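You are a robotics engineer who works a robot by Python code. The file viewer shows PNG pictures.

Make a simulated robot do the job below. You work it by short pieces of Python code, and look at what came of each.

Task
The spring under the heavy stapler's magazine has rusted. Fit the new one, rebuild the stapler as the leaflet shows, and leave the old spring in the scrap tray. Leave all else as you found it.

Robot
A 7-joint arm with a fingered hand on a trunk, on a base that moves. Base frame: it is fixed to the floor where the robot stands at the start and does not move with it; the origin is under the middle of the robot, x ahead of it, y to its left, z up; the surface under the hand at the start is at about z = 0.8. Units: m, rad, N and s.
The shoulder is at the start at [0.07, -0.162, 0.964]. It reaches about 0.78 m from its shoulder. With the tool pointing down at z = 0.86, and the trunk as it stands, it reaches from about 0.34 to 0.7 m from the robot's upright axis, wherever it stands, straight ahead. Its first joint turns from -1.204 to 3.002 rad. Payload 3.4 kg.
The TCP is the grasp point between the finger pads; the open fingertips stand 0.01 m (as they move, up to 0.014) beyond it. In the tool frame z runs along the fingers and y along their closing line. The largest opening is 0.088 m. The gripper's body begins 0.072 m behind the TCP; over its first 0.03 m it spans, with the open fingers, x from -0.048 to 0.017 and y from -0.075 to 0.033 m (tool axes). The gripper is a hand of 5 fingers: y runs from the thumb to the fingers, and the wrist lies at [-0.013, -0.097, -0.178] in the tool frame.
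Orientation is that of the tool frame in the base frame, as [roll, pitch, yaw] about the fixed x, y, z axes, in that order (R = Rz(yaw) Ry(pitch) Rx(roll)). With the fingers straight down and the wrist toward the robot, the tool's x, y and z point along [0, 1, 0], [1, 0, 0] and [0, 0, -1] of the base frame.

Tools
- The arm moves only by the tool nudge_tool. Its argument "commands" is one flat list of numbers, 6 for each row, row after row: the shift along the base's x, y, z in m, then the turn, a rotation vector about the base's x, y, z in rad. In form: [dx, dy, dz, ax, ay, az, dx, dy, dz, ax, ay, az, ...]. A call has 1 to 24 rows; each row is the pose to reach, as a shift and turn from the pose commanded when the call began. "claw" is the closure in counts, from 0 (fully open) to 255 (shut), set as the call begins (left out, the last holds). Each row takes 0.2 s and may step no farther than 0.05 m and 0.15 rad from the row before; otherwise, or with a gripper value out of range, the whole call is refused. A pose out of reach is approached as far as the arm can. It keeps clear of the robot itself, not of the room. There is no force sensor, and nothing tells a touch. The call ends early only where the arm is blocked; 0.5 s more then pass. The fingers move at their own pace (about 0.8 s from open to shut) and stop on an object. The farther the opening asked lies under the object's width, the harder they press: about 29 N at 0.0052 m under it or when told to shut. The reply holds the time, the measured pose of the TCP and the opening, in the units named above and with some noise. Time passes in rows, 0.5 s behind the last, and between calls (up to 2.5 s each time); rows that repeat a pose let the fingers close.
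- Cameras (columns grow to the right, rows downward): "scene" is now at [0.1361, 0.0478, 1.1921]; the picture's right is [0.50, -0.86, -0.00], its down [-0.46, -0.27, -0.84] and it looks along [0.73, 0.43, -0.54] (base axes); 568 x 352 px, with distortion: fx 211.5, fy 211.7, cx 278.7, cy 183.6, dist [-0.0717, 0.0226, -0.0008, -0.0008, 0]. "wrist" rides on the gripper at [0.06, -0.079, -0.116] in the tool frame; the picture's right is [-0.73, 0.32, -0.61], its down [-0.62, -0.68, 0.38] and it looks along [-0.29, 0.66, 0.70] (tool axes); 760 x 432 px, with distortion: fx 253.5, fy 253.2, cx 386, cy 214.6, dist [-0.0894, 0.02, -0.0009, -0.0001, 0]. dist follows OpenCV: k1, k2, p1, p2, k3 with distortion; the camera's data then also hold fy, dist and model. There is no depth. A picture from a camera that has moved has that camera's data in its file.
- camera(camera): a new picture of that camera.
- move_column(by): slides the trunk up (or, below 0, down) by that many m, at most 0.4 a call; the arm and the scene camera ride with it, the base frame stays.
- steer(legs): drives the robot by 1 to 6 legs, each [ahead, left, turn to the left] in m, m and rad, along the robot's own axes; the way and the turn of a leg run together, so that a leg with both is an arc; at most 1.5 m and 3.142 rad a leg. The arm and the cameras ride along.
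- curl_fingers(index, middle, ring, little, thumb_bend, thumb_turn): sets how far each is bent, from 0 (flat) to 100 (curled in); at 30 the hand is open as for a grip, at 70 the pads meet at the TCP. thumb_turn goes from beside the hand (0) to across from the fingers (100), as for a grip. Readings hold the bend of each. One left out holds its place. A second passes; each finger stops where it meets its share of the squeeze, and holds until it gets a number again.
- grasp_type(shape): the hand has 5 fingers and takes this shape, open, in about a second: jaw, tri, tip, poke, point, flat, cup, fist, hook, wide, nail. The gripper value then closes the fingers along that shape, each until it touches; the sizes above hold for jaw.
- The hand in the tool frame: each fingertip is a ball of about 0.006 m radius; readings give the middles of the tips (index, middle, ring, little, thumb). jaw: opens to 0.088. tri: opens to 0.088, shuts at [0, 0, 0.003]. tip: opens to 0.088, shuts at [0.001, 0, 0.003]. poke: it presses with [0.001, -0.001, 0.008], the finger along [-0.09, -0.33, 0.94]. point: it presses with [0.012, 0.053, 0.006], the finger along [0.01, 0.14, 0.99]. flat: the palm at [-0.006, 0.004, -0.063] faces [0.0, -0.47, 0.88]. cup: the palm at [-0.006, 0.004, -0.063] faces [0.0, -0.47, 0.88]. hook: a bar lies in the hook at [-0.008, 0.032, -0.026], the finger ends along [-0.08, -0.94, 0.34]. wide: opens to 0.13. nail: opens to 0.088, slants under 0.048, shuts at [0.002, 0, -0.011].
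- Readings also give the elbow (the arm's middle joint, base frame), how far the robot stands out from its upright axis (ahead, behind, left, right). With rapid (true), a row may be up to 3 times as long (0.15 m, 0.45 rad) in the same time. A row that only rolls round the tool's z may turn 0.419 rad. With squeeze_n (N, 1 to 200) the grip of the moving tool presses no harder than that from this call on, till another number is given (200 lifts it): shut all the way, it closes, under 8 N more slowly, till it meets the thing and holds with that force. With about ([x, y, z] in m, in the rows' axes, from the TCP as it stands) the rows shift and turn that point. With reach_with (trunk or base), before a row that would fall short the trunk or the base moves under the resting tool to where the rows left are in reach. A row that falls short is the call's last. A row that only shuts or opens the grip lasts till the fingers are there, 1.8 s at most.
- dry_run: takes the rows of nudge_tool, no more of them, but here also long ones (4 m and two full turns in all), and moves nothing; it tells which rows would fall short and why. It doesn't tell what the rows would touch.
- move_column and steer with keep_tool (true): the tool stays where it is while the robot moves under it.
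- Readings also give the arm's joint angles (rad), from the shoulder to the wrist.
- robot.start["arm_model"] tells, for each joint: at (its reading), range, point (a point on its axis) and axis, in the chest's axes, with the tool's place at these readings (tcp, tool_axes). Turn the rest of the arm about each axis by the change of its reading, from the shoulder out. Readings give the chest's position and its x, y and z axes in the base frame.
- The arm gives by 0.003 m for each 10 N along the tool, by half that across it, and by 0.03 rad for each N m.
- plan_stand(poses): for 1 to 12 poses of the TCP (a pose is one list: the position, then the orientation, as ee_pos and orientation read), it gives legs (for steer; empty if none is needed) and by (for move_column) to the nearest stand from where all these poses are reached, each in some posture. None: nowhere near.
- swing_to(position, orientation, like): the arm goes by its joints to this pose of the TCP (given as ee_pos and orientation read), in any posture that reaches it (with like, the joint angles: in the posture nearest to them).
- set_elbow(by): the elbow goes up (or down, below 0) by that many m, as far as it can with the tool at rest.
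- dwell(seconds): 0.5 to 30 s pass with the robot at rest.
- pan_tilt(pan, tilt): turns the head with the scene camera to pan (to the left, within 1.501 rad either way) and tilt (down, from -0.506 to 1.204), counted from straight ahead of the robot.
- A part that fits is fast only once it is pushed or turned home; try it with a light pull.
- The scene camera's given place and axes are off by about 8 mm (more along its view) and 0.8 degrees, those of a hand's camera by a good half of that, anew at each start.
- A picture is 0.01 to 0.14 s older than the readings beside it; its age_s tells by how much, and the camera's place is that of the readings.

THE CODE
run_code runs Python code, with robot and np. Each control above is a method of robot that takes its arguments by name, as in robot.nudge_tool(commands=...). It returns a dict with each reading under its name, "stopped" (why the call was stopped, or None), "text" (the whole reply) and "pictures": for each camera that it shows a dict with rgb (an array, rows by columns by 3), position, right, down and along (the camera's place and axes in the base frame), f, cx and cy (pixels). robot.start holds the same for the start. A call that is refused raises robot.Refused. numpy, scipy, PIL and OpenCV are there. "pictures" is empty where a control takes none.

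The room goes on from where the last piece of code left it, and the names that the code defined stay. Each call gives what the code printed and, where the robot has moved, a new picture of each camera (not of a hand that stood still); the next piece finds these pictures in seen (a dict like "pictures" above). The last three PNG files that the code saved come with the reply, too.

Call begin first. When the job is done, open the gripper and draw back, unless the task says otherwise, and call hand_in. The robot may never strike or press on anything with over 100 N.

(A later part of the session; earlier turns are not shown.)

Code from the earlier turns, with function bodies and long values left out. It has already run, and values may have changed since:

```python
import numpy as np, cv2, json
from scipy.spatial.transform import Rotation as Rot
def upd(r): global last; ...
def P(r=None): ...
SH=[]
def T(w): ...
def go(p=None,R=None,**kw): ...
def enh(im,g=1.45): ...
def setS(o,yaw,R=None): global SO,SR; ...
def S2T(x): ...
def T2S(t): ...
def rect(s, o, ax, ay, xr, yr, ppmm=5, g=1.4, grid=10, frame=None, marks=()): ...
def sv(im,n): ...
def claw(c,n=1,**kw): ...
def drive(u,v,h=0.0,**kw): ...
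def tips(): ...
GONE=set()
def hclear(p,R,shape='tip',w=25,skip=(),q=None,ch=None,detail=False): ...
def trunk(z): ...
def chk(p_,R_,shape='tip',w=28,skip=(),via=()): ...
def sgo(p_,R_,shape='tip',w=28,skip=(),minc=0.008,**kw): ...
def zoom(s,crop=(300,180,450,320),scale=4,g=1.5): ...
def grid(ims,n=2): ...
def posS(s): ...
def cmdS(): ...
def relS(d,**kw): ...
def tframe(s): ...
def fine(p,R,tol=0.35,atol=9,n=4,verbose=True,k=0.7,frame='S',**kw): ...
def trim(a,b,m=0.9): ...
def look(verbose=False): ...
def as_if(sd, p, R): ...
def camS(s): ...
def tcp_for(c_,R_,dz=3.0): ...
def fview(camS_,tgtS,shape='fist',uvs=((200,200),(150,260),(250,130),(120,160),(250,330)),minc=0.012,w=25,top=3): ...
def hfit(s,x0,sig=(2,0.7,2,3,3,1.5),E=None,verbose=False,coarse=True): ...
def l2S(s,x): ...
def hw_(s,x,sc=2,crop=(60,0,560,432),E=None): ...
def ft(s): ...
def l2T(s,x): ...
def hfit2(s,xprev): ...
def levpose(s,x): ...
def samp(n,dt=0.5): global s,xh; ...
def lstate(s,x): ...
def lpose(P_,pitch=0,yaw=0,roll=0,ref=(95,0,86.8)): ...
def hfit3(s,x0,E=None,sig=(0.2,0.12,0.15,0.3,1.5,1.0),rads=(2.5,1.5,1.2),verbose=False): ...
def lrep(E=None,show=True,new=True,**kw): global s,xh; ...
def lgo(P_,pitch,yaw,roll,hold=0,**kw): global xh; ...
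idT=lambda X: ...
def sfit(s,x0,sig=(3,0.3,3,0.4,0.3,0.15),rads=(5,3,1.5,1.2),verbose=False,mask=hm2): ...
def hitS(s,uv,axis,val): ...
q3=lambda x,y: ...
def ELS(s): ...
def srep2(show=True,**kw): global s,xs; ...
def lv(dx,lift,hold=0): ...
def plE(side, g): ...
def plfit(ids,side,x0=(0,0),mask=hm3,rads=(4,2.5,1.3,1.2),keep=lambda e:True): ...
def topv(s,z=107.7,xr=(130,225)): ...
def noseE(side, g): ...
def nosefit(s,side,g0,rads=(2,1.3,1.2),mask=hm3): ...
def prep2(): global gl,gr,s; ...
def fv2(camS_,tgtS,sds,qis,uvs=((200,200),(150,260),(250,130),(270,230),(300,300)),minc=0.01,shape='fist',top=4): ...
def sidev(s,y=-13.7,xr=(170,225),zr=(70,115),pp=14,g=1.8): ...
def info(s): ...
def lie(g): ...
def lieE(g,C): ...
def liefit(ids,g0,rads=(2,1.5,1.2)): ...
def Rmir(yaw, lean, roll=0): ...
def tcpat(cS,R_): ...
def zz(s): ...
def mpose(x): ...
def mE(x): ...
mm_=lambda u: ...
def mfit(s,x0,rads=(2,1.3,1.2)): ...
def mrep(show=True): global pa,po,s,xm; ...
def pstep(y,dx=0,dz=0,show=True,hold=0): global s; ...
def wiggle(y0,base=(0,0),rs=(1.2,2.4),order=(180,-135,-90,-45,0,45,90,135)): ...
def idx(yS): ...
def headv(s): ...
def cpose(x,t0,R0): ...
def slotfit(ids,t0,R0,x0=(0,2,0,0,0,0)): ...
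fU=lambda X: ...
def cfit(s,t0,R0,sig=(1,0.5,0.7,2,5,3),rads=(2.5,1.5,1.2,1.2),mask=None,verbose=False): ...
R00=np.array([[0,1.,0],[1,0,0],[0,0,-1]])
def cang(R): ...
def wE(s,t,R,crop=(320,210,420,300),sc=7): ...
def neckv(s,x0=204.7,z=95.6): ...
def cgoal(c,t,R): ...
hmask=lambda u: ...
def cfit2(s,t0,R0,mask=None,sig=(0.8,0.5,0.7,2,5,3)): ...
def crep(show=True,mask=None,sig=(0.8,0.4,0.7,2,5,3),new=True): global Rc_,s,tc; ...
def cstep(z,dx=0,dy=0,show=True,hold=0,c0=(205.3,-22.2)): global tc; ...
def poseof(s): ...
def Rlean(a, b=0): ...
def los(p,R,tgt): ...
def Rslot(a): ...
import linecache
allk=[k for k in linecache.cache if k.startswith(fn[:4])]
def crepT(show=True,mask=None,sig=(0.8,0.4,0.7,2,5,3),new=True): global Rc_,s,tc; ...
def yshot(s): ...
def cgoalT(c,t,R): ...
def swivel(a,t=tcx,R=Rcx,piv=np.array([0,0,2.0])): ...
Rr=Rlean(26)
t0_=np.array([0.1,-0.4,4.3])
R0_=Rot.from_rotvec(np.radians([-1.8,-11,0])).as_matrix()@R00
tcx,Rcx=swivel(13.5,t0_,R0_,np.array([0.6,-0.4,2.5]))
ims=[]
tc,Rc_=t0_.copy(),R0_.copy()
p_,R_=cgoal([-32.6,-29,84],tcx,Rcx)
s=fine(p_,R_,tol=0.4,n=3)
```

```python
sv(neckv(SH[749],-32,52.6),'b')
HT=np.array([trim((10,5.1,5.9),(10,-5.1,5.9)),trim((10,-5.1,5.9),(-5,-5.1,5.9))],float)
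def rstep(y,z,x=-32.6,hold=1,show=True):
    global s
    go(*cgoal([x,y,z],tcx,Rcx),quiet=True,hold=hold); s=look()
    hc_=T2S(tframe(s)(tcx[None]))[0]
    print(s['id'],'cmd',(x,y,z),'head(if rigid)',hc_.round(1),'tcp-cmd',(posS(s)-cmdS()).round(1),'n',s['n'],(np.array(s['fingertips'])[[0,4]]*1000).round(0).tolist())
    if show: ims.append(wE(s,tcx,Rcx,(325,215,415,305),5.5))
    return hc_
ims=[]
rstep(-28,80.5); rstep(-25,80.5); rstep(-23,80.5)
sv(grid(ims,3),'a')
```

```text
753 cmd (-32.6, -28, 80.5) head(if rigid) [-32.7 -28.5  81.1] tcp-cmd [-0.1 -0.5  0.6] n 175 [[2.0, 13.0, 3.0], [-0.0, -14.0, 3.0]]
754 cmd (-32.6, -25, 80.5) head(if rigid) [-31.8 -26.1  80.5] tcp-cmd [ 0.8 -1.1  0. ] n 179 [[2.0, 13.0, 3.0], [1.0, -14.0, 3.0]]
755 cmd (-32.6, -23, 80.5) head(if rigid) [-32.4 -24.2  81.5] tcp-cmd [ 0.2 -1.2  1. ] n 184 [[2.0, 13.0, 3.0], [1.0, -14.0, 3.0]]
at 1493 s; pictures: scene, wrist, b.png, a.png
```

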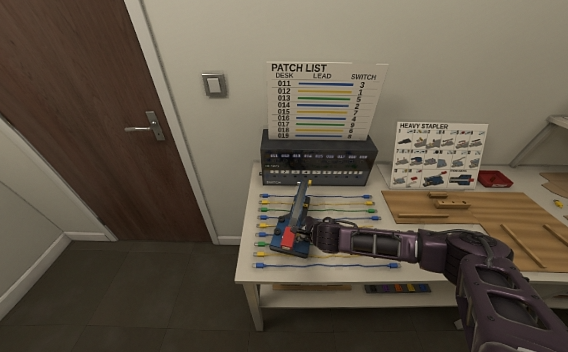

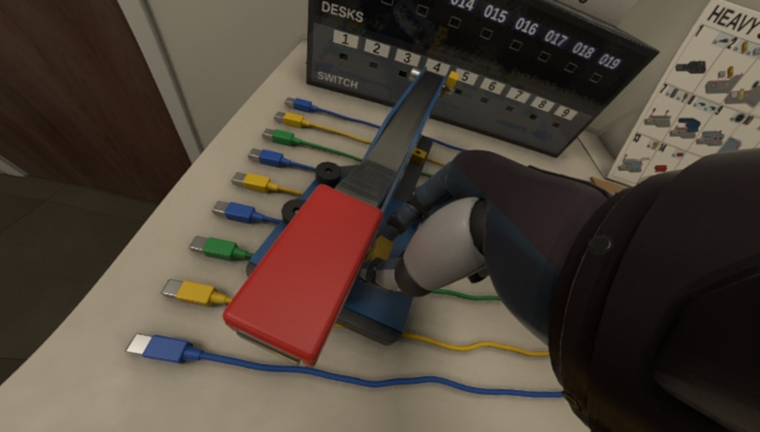

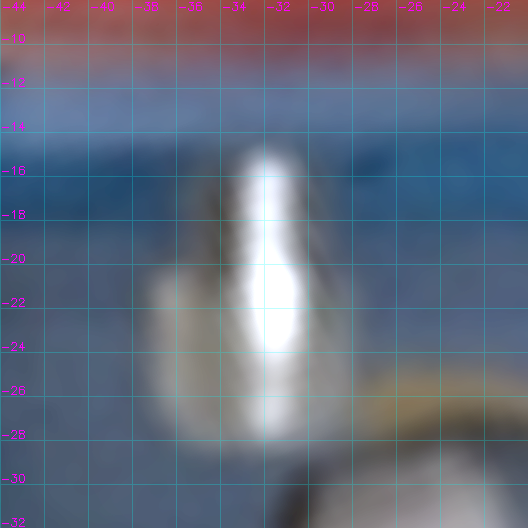

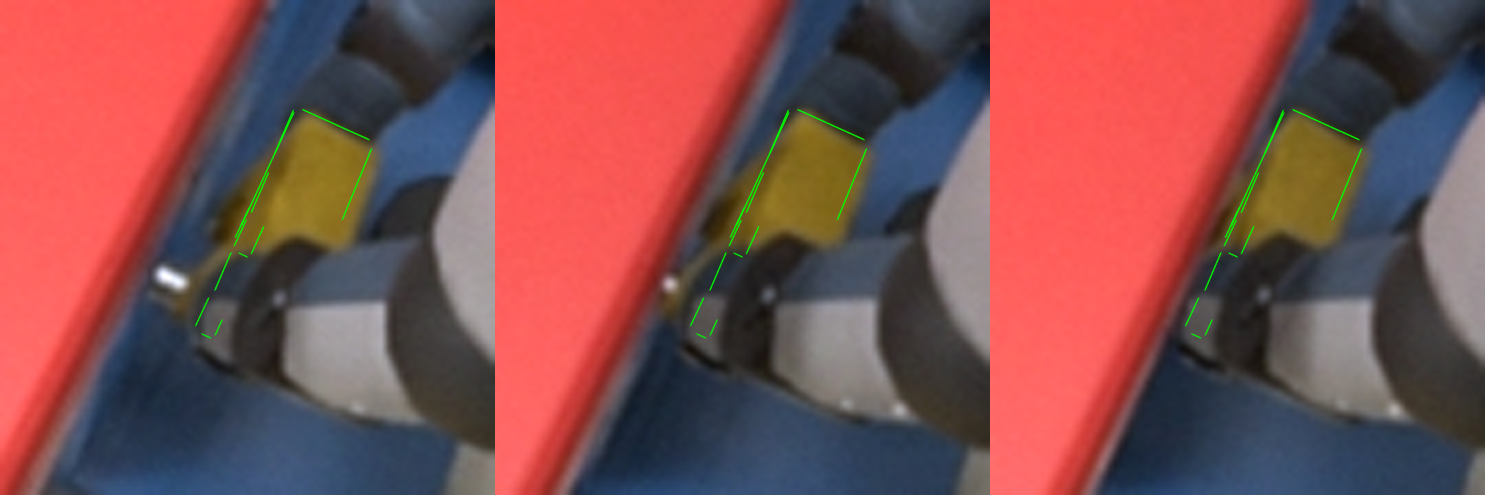

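```python
ims=[]
h_=rstep(-21.2,80.0,x=-32.5)
if h_[1]<-22.0: h_=rstep(-20.4,79.5,x=-32.5); Y=-20.4
else: Y=-21.2
for z in (77,75,73):
    h_=rstep(Y,z,x=-32.5)
    if h_[2]-z>2.2: break
sv(grid(ims,3),'a')
```

```text
756 cmd (-32.5, -21.2, 80.0) head(if rigid) [-32.3 -21.9  81.1] tcp-cmd [ 0.2 -0.7  1. ] n 173 [[2.0, 13.0, 3.0], [1.0, -14.0, 3.0]]
757 cmd (-32.5, -21.2, 77) head(if rigid) [-31.7 -21.9  77.7] tcp-cmd [ 0.8 -0.7  0.7] n 165 [[2.0, 13.0, 3.0], [1.0, -14.0, 3.0]]
758 cmd (-32.5, -21.2, 75) head(if rigid) [-31.9 -22.1  76. ] tcp-cmd [ 0.6 -0.9  1. ] n 156 [[2.0, 13.0, 3.0], [1.0, -14.0, 3.0]]
759 cmd (-32.5, -21.2, 73) head(if rigid) [-31.5 -22.   73.5] tcp-cmd [ 1.  -0.8  0.5] n 163 [[2.0, 13.0, 3.0], [1.0, -14.0, 3.0]]
at 1495 s; pictures: scene, wrist, a.png
```

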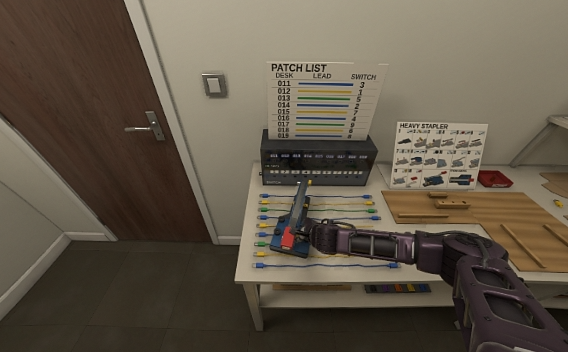

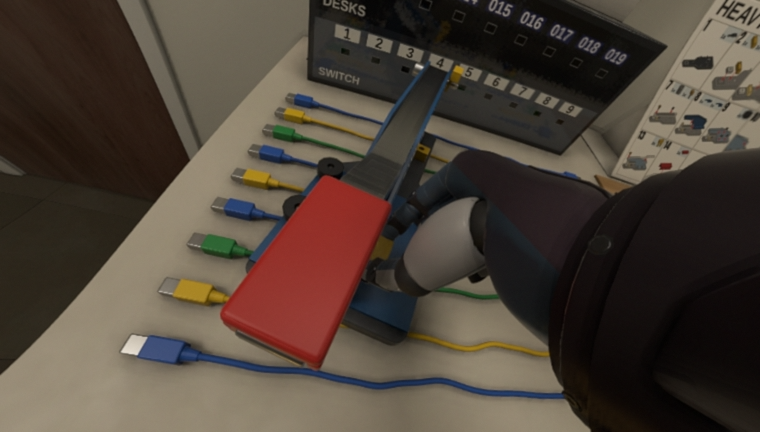

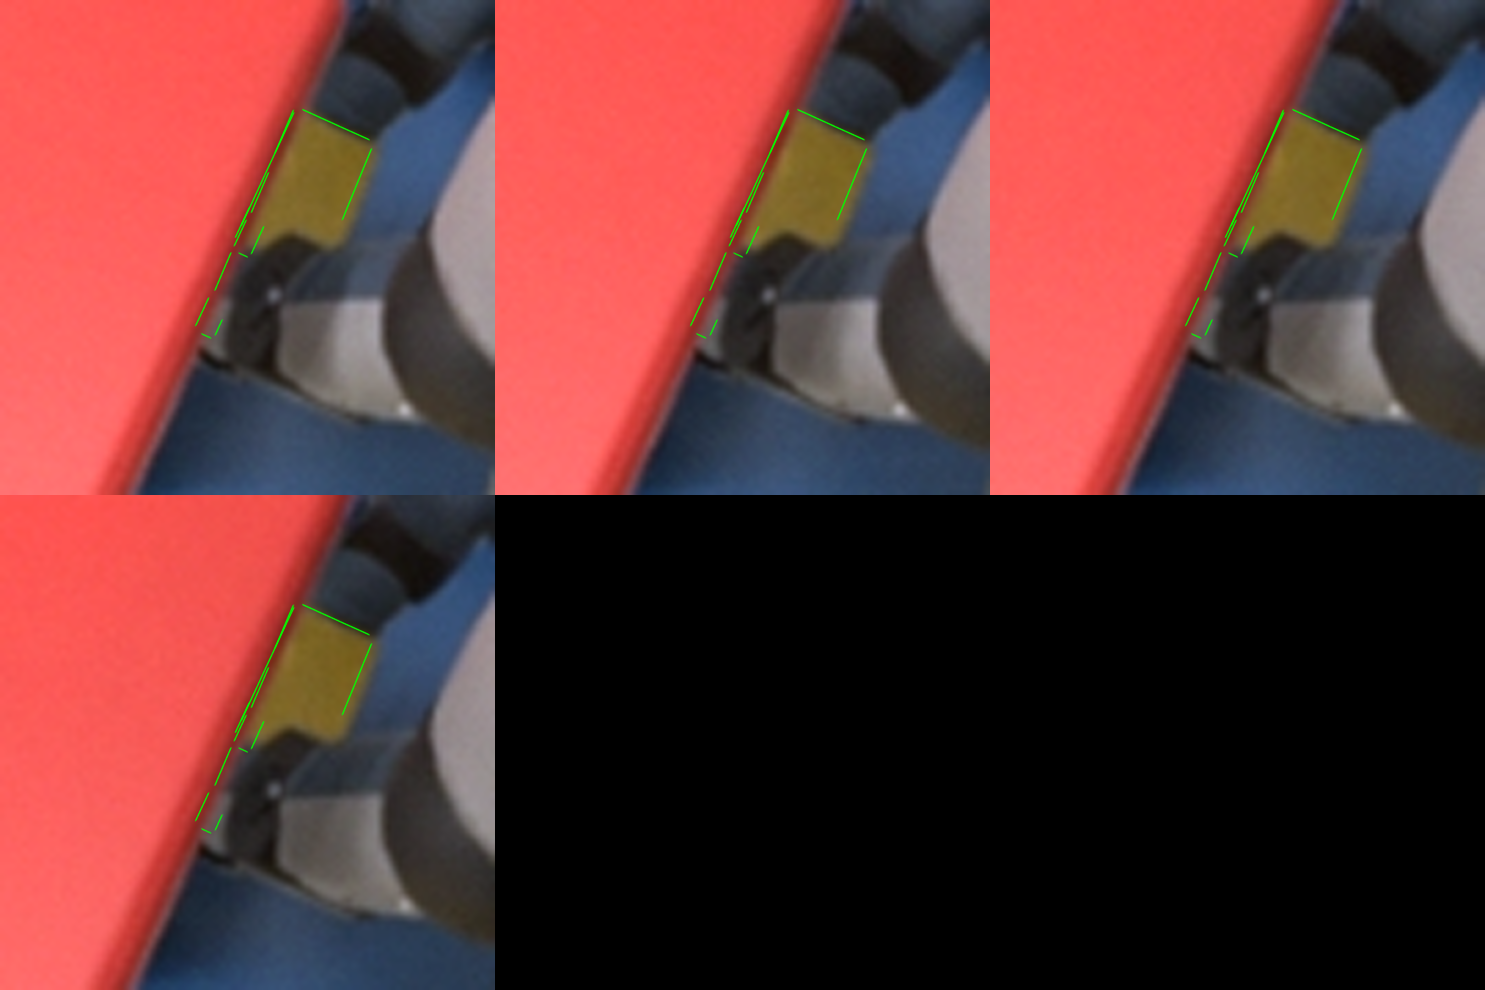

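```python
ims=[]
for z in (70.5,68,66,64,62.5,61.3):
    h_=rstep(-21.2,z,x=-33.1)
    if h_[2]-z>3.0: break
sv(grid(ims,3),'a')
```

```text
760 cmd (-33.1, -21.2, 70.5) head(if rigid) [-32.8 -22.3  71.1] tcp-cmd [ 0.3 -1.1  0.6] n 165 [[2.0, 13.0, 3.0], [1.0, -14.0, 3.0]]
761 cmd (-33.1, -21.2, 68) head(if rigid) [-33.1 -21.7  69. ] tcp-cmd [ 0.  -0.5  1. ] n 158 [[2.0, 13.0, 3.0], [1.0, -14.0, 3.0]]
762 cmd (-33.1, -21.2, 66) head(if rigid) [-32.8 -21.8  67. ] tcp-cmd [ 0.3 -0.6  1. ] n 151 [[2.0, 13.0, 3.0], [1.0, -14.0, 3.0]]
763 cmd (-33.1, -21.2, 64) head(if rigid) [-33.  -22.2  66.6] tcp-cmd [ 0.1 -1.   2.6] n 162 [[2.0, 13.0, 3.0], [1.0, -14.0, 3.0]]
764 cmd (-33.1, -21.2, 62.5) head(if rigid) [-33.4 -22.1  66.4] tcp-cmd [-0.3 -0.9  3.9] n 150 [[2.0, 13.0, 3.0], [1.0, -14.0, 3.0]]
at 1497 s; pictures: scene, wrist, a.png
```

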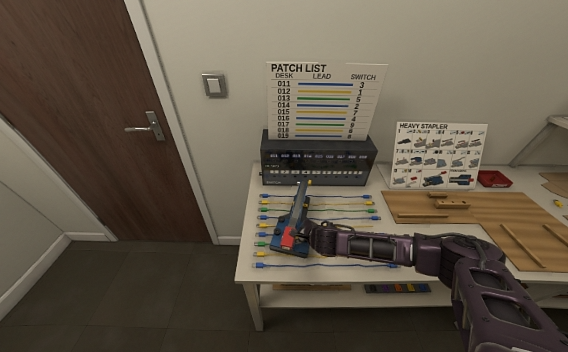

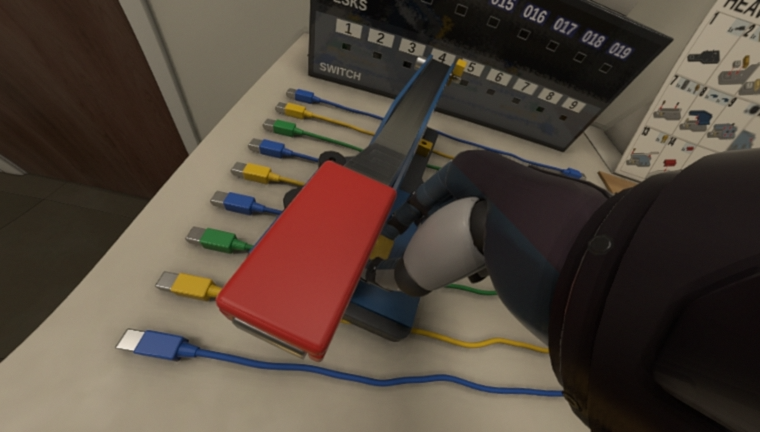

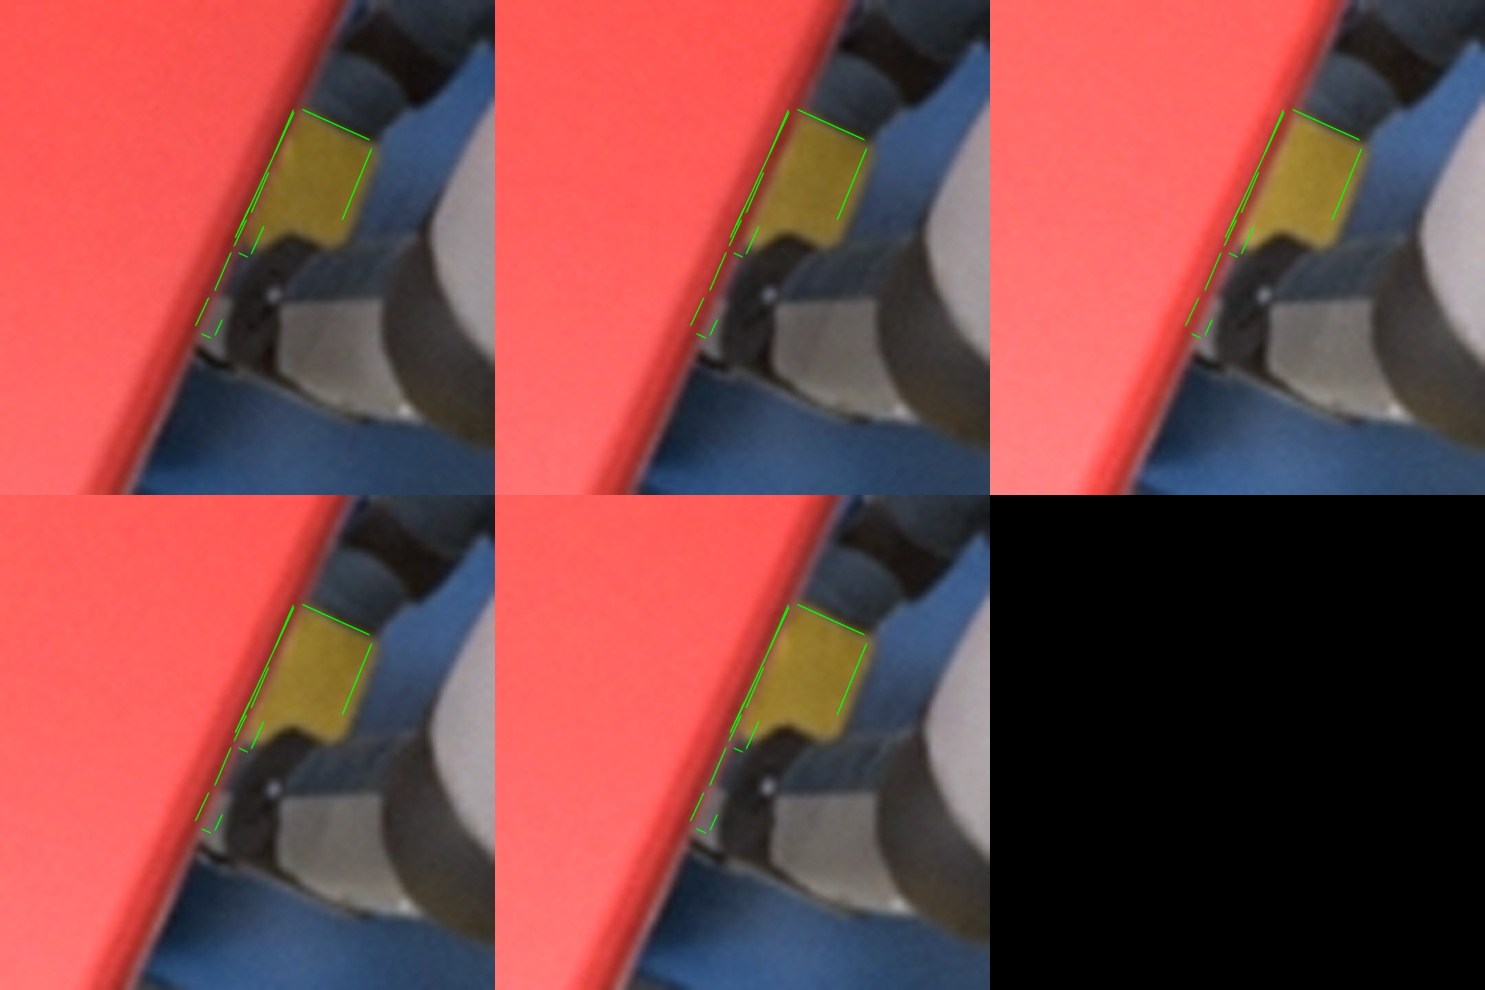

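```python
ims=[]
for z in (64.5,66,67.5,69,66,63,61.5,64.5):
    h_=rstep(-21.2,z,x=-33.0,show=z in(69,61.5,64.5))
    print('      kin',T2S(T(P())).round(1), 'cam', posS(s).round(1))
sv(grid(ims,4),'a')
```

```text
765 cmd (-33.0, -21.2, 64.5) head(if rigid) [-33.4 -21.9  66.4] tcp-cmd [-0.4 -0.7  1.9] n 139 [[2.0, 13.0, 3.0], [1.0, -14.0, 3.0]]
      kin [-34.1 -23.3  69.3] cam [-32.9 -23.3  70.3]
766 cmd (-33.0, -21.2, 66) head(if rigid) [-33.1 -21.8  66.6] tcp-cmd [-0.1 -0.6  0.6] n 150 [[2.0, 13.0, 3.0], [1.0, -14.0, 3.0]]
      kin [-33.9 -23.2  69.5] cam [-32.6 -23.2  70.5]
767 cmd (-33.0, -21.2, 67.5) head(if rigid) [-32.7 -22.2  67.4] tcp-cmd [ 0.3 -1.  -0.1] n 162 [[2.0, 13.0, 3.0], [1.0, -14.0, 3.0]]
      kin [-33.  -23.4  71.6] cam [-32.2 -23.7  71.3]
768 cmd (-33.0, -21.2, 69) head(if rigid) [-33.1 -21.6  68.7] tcp-cmd [-0.1 -0.4 -0.3] n 142 [[2.0, 13.0, 3.0], [1.0, -14.0, 3.0]]
      kin [-32.3 -22.3  73.3] cam [-32.6 -23.   72.6]
769 cmd (-33.0, -21.2, 66) head(if rigid) [-33.3 -21.7  66.7] tcp-cmd [-0.3 -0.5  0.7] n 147 [[2.0, 13.0, 3.0], [1.0, -14.0, 3.0]]
      kin [-34.1 -21.9  69.4] cam [-32.8 -23.2  70.6]
770 cmd (-33.0, -21.2, 63) head(if rigid) [-33.5 -22.7  66.1] tcp-cmd [-0.5 -1.5  3.1] n 153 [[2.0, 13.0, 3.0], [1.0, -14.0, 3.0]]
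      kin [-34.1 -23.1  70. ] cam [-33.  -24.1  70. ]
771 cmd (-33.0, -21.2, 61.5) head(if rigid) [-33.4 -22.6  66.1] tcp-cmd [-0.4 -1.4  4.6] n 161 [[2.0, 13.0, 3.0], [1.0, -14.0, 3.0]]
      kin [-34.  -23.1  69.9] cam [-32.9 -24.   70. ]
772 cmd (-33.0, -21.2, 64.5) head(if rigid) [-33.3 -22.3  66.2] tcp-cmd [-0.3 -1.1  1.7] n 147 [[2.0, 13.0, 3.0], [1.0, -14.0, 3.0]]
      kin [-33.9 -23.   70.1] cam [-32.8 -23.7  70.1]
at 1502 s; pictures: scene, wrist, a.png
```

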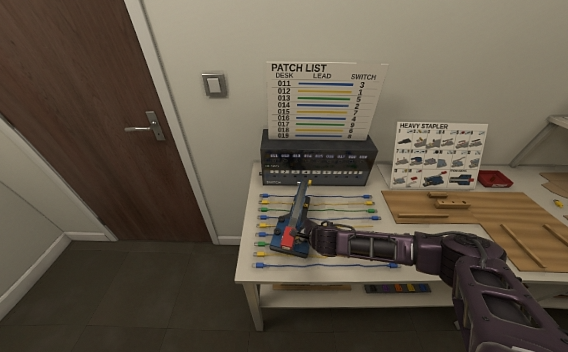

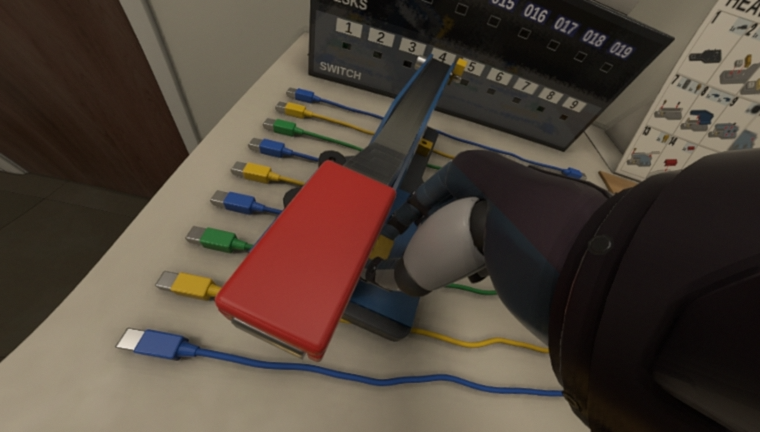

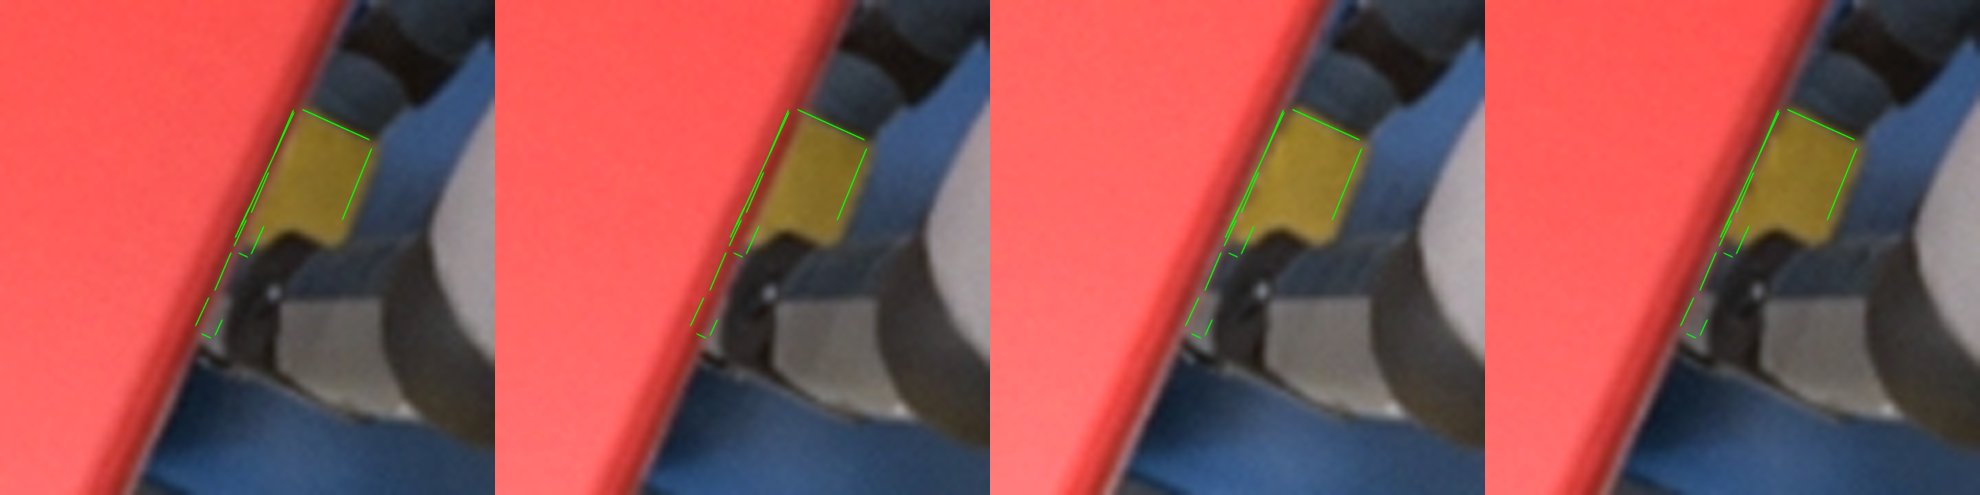

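```python
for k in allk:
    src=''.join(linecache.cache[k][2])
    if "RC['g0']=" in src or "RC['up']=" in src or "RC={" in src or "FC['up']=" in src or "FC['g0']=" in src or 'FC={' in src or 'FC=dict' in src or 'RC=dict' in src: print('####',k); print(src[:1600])
for i in list(range(79,90))+list(range(188,205)):
    if SH[i]['rgb'].shape[1]==760: print(i,posS(SH[i]).round(1),camS(SH[i]).round(0))
```

```text
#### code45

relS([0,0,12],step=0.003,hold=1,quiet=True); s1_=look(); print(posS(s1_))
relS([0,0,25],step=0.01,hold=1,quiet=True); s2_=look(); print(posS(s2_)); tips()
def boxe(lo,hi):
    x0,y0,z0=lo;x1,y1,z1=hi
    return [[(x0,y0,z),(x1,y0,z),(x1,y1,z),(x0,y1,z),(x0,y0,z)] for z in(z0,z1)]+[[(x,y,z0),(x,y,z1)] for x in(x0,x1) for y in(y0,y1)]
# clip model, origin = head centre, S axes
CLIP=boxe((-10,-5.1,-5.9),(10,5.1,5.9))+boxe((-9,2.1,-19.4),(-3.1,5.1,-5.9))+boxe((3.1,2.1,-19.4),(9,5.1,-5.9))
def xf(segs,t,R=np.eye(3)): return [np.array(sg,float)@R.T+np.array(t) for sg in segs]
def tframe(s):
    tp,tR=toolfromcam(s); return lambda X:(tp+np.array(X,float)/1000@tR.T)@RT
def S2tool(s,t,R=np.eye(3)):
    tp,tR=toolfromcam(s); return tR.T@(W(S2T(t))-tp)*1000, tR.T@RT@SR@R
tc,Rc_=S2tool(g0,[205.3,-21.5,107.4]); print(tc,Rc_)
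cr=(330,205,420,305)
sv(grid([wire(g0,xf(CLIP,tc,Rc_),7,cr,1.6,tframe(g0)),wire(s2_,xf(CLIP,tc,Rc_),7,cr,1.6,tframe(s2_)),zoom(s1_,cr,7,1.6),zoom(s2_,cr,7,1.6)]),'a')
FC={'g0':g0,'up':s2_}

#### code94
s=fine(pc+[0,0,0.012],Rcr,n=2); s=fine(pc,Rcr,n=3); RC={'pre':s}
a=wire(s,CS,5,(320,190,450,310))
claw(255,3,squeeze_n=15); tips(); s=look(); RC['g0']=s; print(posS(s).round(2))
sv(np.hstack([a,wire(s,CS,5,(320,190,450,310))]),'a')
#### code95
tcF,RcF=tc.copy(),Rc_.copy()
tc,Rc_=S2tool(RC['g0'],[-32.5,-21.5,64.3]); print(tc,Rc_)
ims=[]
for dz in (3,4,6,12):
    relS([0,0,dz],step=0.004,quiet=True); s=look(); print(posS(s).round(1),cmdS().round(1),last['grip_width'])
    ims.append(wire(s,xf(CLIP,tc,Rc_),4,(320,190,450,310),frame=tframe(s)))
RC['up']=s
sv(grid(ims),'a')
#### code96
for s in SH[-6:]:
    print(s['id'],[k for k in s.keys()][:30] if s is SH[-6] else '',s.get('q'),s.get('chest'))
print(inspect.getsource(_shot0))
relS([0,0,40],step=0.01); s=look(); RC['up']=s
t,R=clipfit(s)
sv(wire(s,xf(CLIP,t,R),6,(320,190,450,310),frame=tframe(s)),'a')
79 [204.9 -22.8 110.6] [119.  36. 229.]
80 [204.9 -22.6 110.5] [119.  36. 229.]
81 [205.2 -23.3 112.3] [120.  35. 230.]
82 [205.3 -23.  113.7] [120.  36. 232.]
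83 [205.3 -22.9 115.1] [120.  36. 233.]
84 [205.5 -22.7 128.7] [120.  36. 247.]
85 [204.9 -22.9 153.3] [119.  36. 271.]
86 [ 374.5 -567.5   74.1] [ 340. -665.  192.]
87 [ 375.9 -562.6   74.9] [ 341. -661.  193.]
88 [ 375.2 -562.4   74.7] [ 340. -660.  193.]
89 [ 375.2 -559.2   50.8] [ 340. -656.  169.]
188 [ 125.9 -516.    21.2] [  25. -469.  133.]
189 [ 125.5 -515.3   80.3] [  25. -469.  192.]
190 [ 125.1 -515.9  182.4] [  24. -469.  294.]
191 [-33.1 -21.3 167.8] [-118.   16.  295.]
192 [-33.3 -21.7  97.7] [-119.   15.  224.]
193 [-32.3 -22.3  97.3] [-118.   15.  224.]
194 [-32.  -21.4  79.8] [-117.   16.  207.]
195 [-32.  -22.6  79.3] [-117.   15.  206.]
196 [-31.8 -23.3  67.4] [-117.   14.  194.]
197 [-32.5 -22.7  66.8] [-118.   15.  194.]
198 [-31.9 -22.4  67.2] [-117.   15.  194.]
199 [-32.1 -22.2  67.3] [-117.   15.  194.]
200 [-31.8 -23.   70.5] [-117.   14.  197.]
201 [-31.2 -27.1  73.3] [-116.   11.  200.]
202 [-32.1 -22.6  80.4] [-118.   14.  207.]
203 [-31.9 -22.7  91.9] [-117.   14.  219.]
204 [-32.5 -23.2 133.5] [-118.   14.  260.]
at 1502 s; pictures: none, as the robot has not moved
```

```python
ims=[]; rstep(-21.2,65.0,x=-32.8)
claw(190,3); s=look(); ims.append(zoom(s,(325,215,415,305),5.5))
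claw(160,3); s=look(); ims.append(zoom(s,(325,215,415,305),5.5))
relS([0,-6,6],quiet=True); relS([0,-17,6],hold=1,quiet=True); s=look(); ra=s; info(s); ims.append(zoom(s,(300,215,390,305),5.5))
GONE.discard('rclip')
sgo(tcp_for([-5,-50,85],Rr),Rr,w=33,minc=0.004,hold=1); s=look(); rb=s; ims.append(zoom(s,(275,240,365,330),5.5))
sv(grid(ims,3),'a')
```

```text
773 cmd (-32.8, -21.2, 65.0) head(if rigid) [-33.4 -22.1  66.3] tcp-cmd [-0.6 -0.9  1.3] n 145 [[2.0, 13.0, 3.0], [1.0, -14.0, 3.0]]
776 base [-0.004  0.279] -0.0 chest 1.2472 T [512.1 205.5 881.9] S [-32.4 -44.7  81.9] q [ 1.1   0.74 -1.69  1.85  0.36 -0.92  1.96] z [ 0.08  0.41 -0.91] y [ 0.97 -0.25 -0.03]
at T [0.5362 0.1932 0.8885] err mm(T) [-0.6  1.1  0.8] ang [0.003 0.003 0.002] w 0.0352 q [1.119, 0.756, -1.674, 1.777, 0.377, -0.836, 1.929]
at 1507 s; pictures: scene, wrist, a.png
```

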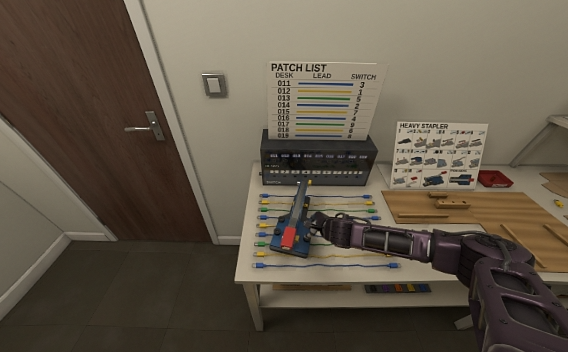

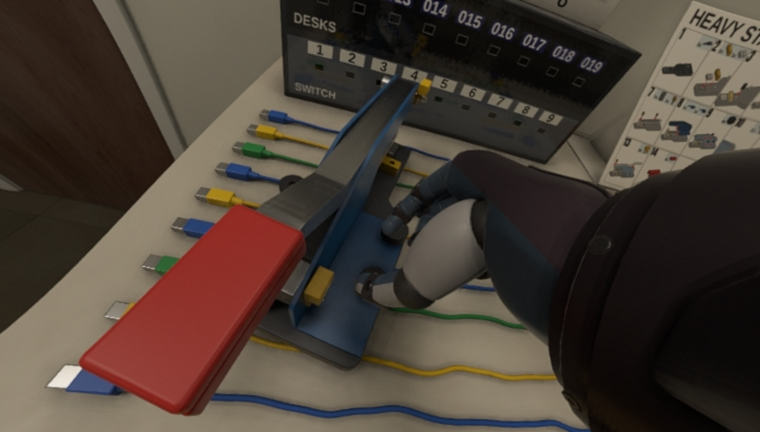

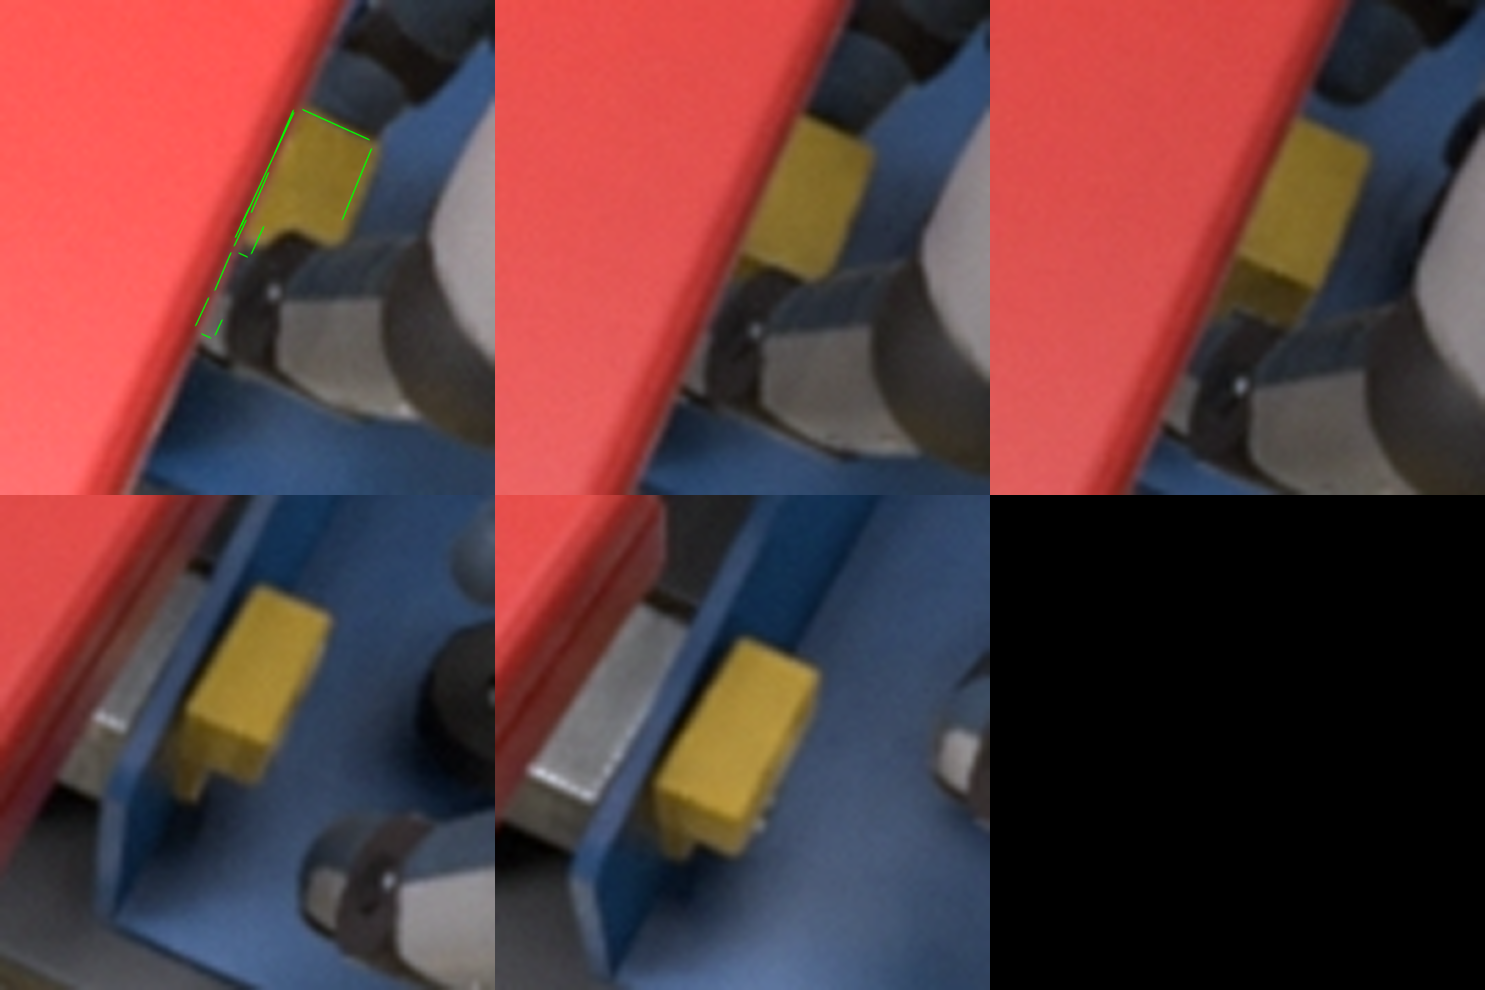

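```python
sgo(S2T([-10,-80,170]),Rr,w=35)
upd(robot.grasp_type(shape='fist'))
for cam_ in ([-50,-100,75],[-40,-110,90],[-90,-90,80],[-32,-120,110]):
    o=fview(cam_,[-32,-20,58],top=2)
```

```text
at T [0.5224 0.165  0.97  ] err mm(T) [-2.3 -0.7  0. ] ang [0.002 0.002 0.001] w 0.0352 q [1.279, 0.918, -1.649, 1.997, 0.571, -0.93, 1.833]
[-50, -100, 75] [ 19.  12. 161.] [ 1.01  0.59 -1.81  1.17 -2.21 -1.01  2.51] -1.6 (120, 160) (np.float64(0.024531858508924496), 'plugs') 0.4
[-50, -100, 75] [ -9.  20. 168.] [ 1.04  0.6  -1.87  1.23 -2.28 -1.04  2.3 ] -1.85 (120, 160) (np.float64(0.018210416422877608), 'lever') 0.38
[-40, -110, 90] [ 14.  21. 158.] [ 1.18  0.57 -2.02  1.15 -2.23 -1.    2.64] -1.6 (120, 160) (np.float64(0.027106428931804975), 'lever') 0.35
[-40, -110, 90] [-43.  28. 165.] [ 1.19  0.6  -2.04  1.28 -2.46 -1.02  2.26] -2.1 (120, 160) (np.float64(0.014327117624276717), 'lever') 0.4
[-90, -90, 80] [ 61. -54.  57.] [ 0.85  0.66 -1.58  1.38 -0.99 -0.56  2.03] -0.85 (250, 130) (np.float64(0.014548924940029708), 'plR') 0.51
[-90, -90, 80] [ 64. -70. 105.] [ 0.86  0.67 -1.7   1.4  -1.24 -0.97  2.26] -0.85 (120, 160) (np.float64(0.037875088737753776), 'plR') 0.44
[-32, -120, 110] [-126.   -5.   59.] [ 0.75  0.72 -1.36  1.48  2.08 -0.79  2.22] 2.9 (200, 200) (np.float64(0.014212964017699121), 'lever') 0.46
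[-32, -120, 110] [-149.  -32.   52.] [ 0.8   0.73 -1.44  1.4   2.18 -0.97  1.87] 2.65 (120, 160) (np.float64(0.017124727385031964), 'plugs') 0.45
at 1510 s; pictures: scene, wrist
```

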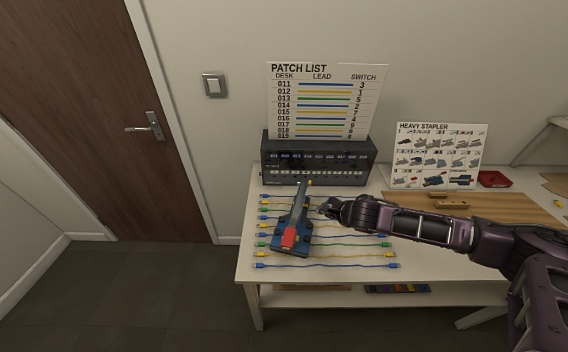

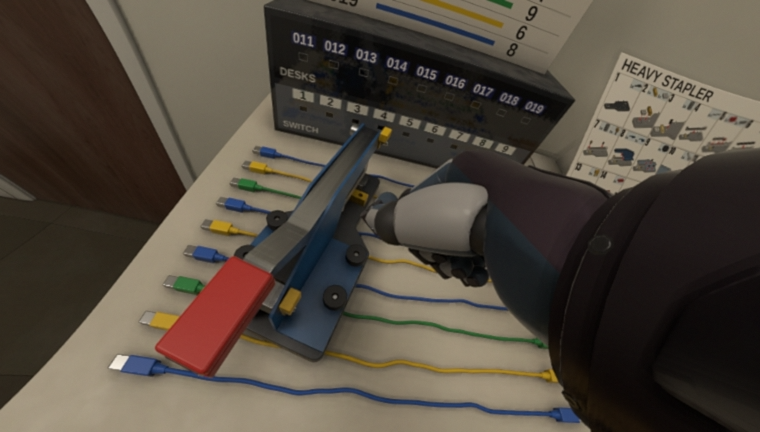

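```python
o=fview([-85,-90,80],[-32,-20,58],uvs=((120,160),(160,160)),minc=0.025,top=2)
sgo(o[0][1],o[0][2],'fist',25,minc=0.02,hold=2); v1=look(); info(v1); print(v1['n'],camS(v1))
o=fview([-45,-100,75],[-32,-20,58],uvs=((120,160),(160,160)),minc=0.02,top=2)
sgo(o[0][1],o[0][2],'fist',25,minc=0.018,hold=2); v2=look(); info(v2); print(v2['n'],camS(v2))
def sv_y(s,x0,z0,y=-20.0,h=22,sc=14): return rect(s,np.array([0,y,0.]),np.array([1.,0,0]),np.array([0,0,1.]),(x0-h,x0+h),(z0-h+4,z0+h+4),sc,grid=5,g=1.7)
sv(grid([sv_y(v1,-32,52.6,-26.5),sv_y(v2,-32,52.6,-26.5),sv_y(SH[47],205,95.6,-26.5)],3),'a')
sv(grid([enh(v1['rgb'],1.4),enh(v2['rgb'],1.4)],2),'b'); print(camS(SH[47]))
```

```text
[-85, -90, 80] [ 68. -63. 104.] [ 0.86  0.66 -1.67  1.37 -1.3  -0.91  2.31] -0.85 (120, 160) (np.float64(0.031278012482708936), 'plR') 0.49
[-85, -90, 80] [ 59. -48. 128.] [ 0.93  0.67 -1.77  1.41 -1.36 -0.97  2.15] -1.1 (120, 160) (np.float64(0.030439214907073638), 'lever') 0.45
at T [0.6022 0.1638 0.9044] err mm(T) [-2.3  1.4  0.1] ang [-0.     0.002  0.001] w 0.0 q [0.878, 0.663, -1.7, 1.384, -1.272, -0.923, 2.295]
778 base [-0.004  0.279] -0.0 chest 1.2474 T [603.5 162.9 904.7] S [ 66.9 -62.5 104.7] q [ 0.88  0.66 -1.7   1.38 -1.27 -0.92  2.3 ] z [ 0.85  0.14 -0.51] y [0.45 0.31 0.84]
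83 [-86.0622 -89.7868  80.7661]
[-45, -100, 75] [ 17.  17. 161.] [ 1.03  0.56 -1.83  1.1  -2.27 -1.06  2.6 ] -1.6 (120, 160) (np.float64(0.017401218777570192), 'plugs') 0.36
[-45, -100, 75] [ 42.  10. 147.] [ 1.09  0.51 -1.98  1.02 -2.04 -1.09  2.77] -1.35 (120, 160) (np.float64(0.016862657259037166), 'lever') 0.24
Traceback (most recent call last):
  File "code329", line 4, in <module>
    sgo(o[0][1],o[0][2],'fist',25,minc=0.018,hold=2); v2=look(); info(v2); print(v2['n'],camS(v2))
    ~~~^^^^^^^^^^^^^^^^^^^^^^^^^^^^^^^^^^^^^^^^^^^^^
  File "code40", line 13, in sgo
    if cm[0]<minc: raise RuntimeError('clearance %s'%(cm,))
                   ^^^^^^^^^^^^^^^^^^^^^^^^^^^^^^^^^^^^^^^^
RuntimeError: clearance (np.float64(0.017401218777570192), 'plugs')
at 1513 s; pictures: scene, wrist
```

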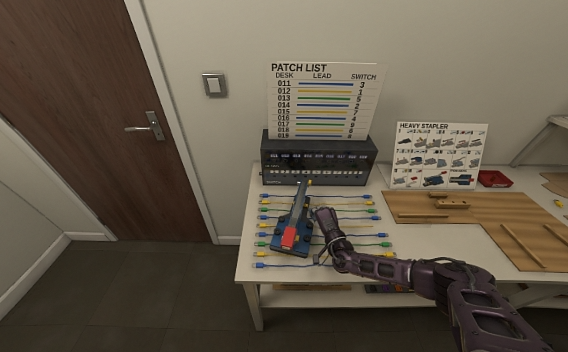

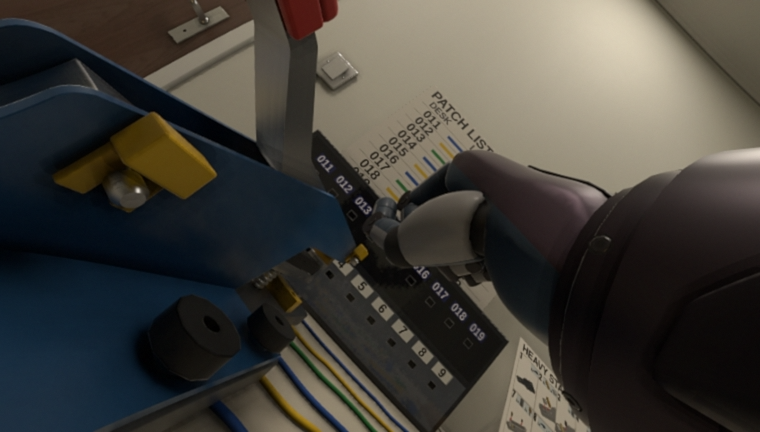

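```python
o=fview([-42,-105,84],[-32,-20,58],uvs=((120,160),(160,160)),minc=0.02,top=2)
sgo(o[0][1],o[0][2],'fist',25,minc=0.018,hold=2); v2=look(); info(v2); print(v2['n'],camS(v2))
def sv_y(s,x0,z0,y=-20.0,h=20,sc=14): return rect(s,np.array([0,y,0.]),np.array([1.,0,0]),np.array([0,0,1.]),(x0-h,x0+h),(z0-h+4,z0+h+4),sc,grid=5,g=1.7)
sv(grid([sv_y(v1,-32,52.6,-26.8),sv_y(v2,-32,52.6,-26.8),sv_y(SH[47],205,95.6,-26.8)],3),'a')
print(camS(SH[47]))
```

```text
[-42, -105, 84] [ 15.  21. 158.] [ 1.14  0.55 -1.99  1.13 -2.21 -1.03  2.61] -1.6 (120, 160) (np.float64(0.017646603394472386), 'lever') 0.38
[-42, -105, 84] [ 41.  14. 145.] [ 1.18  0.5  -2.12  1.05 -1.99 -1.05  2.78] -1.35 (120, 160) (np.float64(0.01541246493008036), 'lever') 0.22
Traceback (most recent call last):
  File "code330", line 2, in <module>
    sgo(o[0][1],o[0][2],'fist',25,minc=0.018,hold=2); v2=look(); info(v2); print(v2['n'],camS(v2))
    ~~~^^^^^^^^^^^^^^^^^^^^^^^^^^^^^^^^^^^^^^^^^^^^^
  File "code40", line 13, in sgo
    if cm[0]<minc: raise RuntimeError('clearance %s'%(cm,))
                   ^^^^^^^^^^^^^^^^^^^^^^^^^^^^^^^^^^^^^^^^
RuntimeError: clearance (np.float64(0.017646603394472386), 'lever')
at 1513 s; pictures: none, as the robot has not moved
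```

```python
p_,R_=o[0][1],o[0][2]
off=SR@np.array([0,-0.02,0.035])
sgo(p_+off,R_,'fist',25,minc=0.02); sgo(p_,R_,'fist',25,minc=0.018,hold=2); v2=look(); info(v2); print(v2['n'],camS(v2))
def sv_y(s,x0,z0,y=-20.0,h=20,sc=14): return rect(s,np.array([0,y,0.]),np.array([1.,0,0]),np.array([0,0,1.]),(x0-h,x0+h),(z0-h+4,z0+h+4),sc,grid=5,g=1.7)
sv(grid([sv_y(v1,-32,52.6,-26.8),sv_y(v2,-32,52.6,-26.8),sv_y(SH[47],205,95.6,-26.8)],3),'a')
print(camS(SH[47]))
```

```text
at T [0.5704 0.2371 0.993 ] err mm(T) [ 0.4 -0.5 -0.3] ang [-0.003  0.004 -0.003] w 0.0 q [1.25, 0.661, -2.047, 1.311, -2.162, -0.986, 2.581]
at T [0.5738 0.2573 0.9577] err mm(T) [-1.3  0.4 -0.6] ang [-0.    -0.003  0.002] w 0.0 q [1.161, 0.548, -2.039, 1.147, -2.162, -1.044, 2.576]
779 base [-0.004  0.279] -0.0 chest 1.2486 T [574.4 257.1 957.9] S [ 14.7  21.1 157.9] q [ 1.16  0.55 -2.04  1.15 -2.16 -1.04  2.58] z [ 0.78  0.59 -0.19] y [-0.39  0.71  0.59]
49 [ -42.383  -105.1077   83.3774]
[ 140.6141 -191.1067  110.2211]
at 1516 s; pictures: scene, wrist, a.png
```

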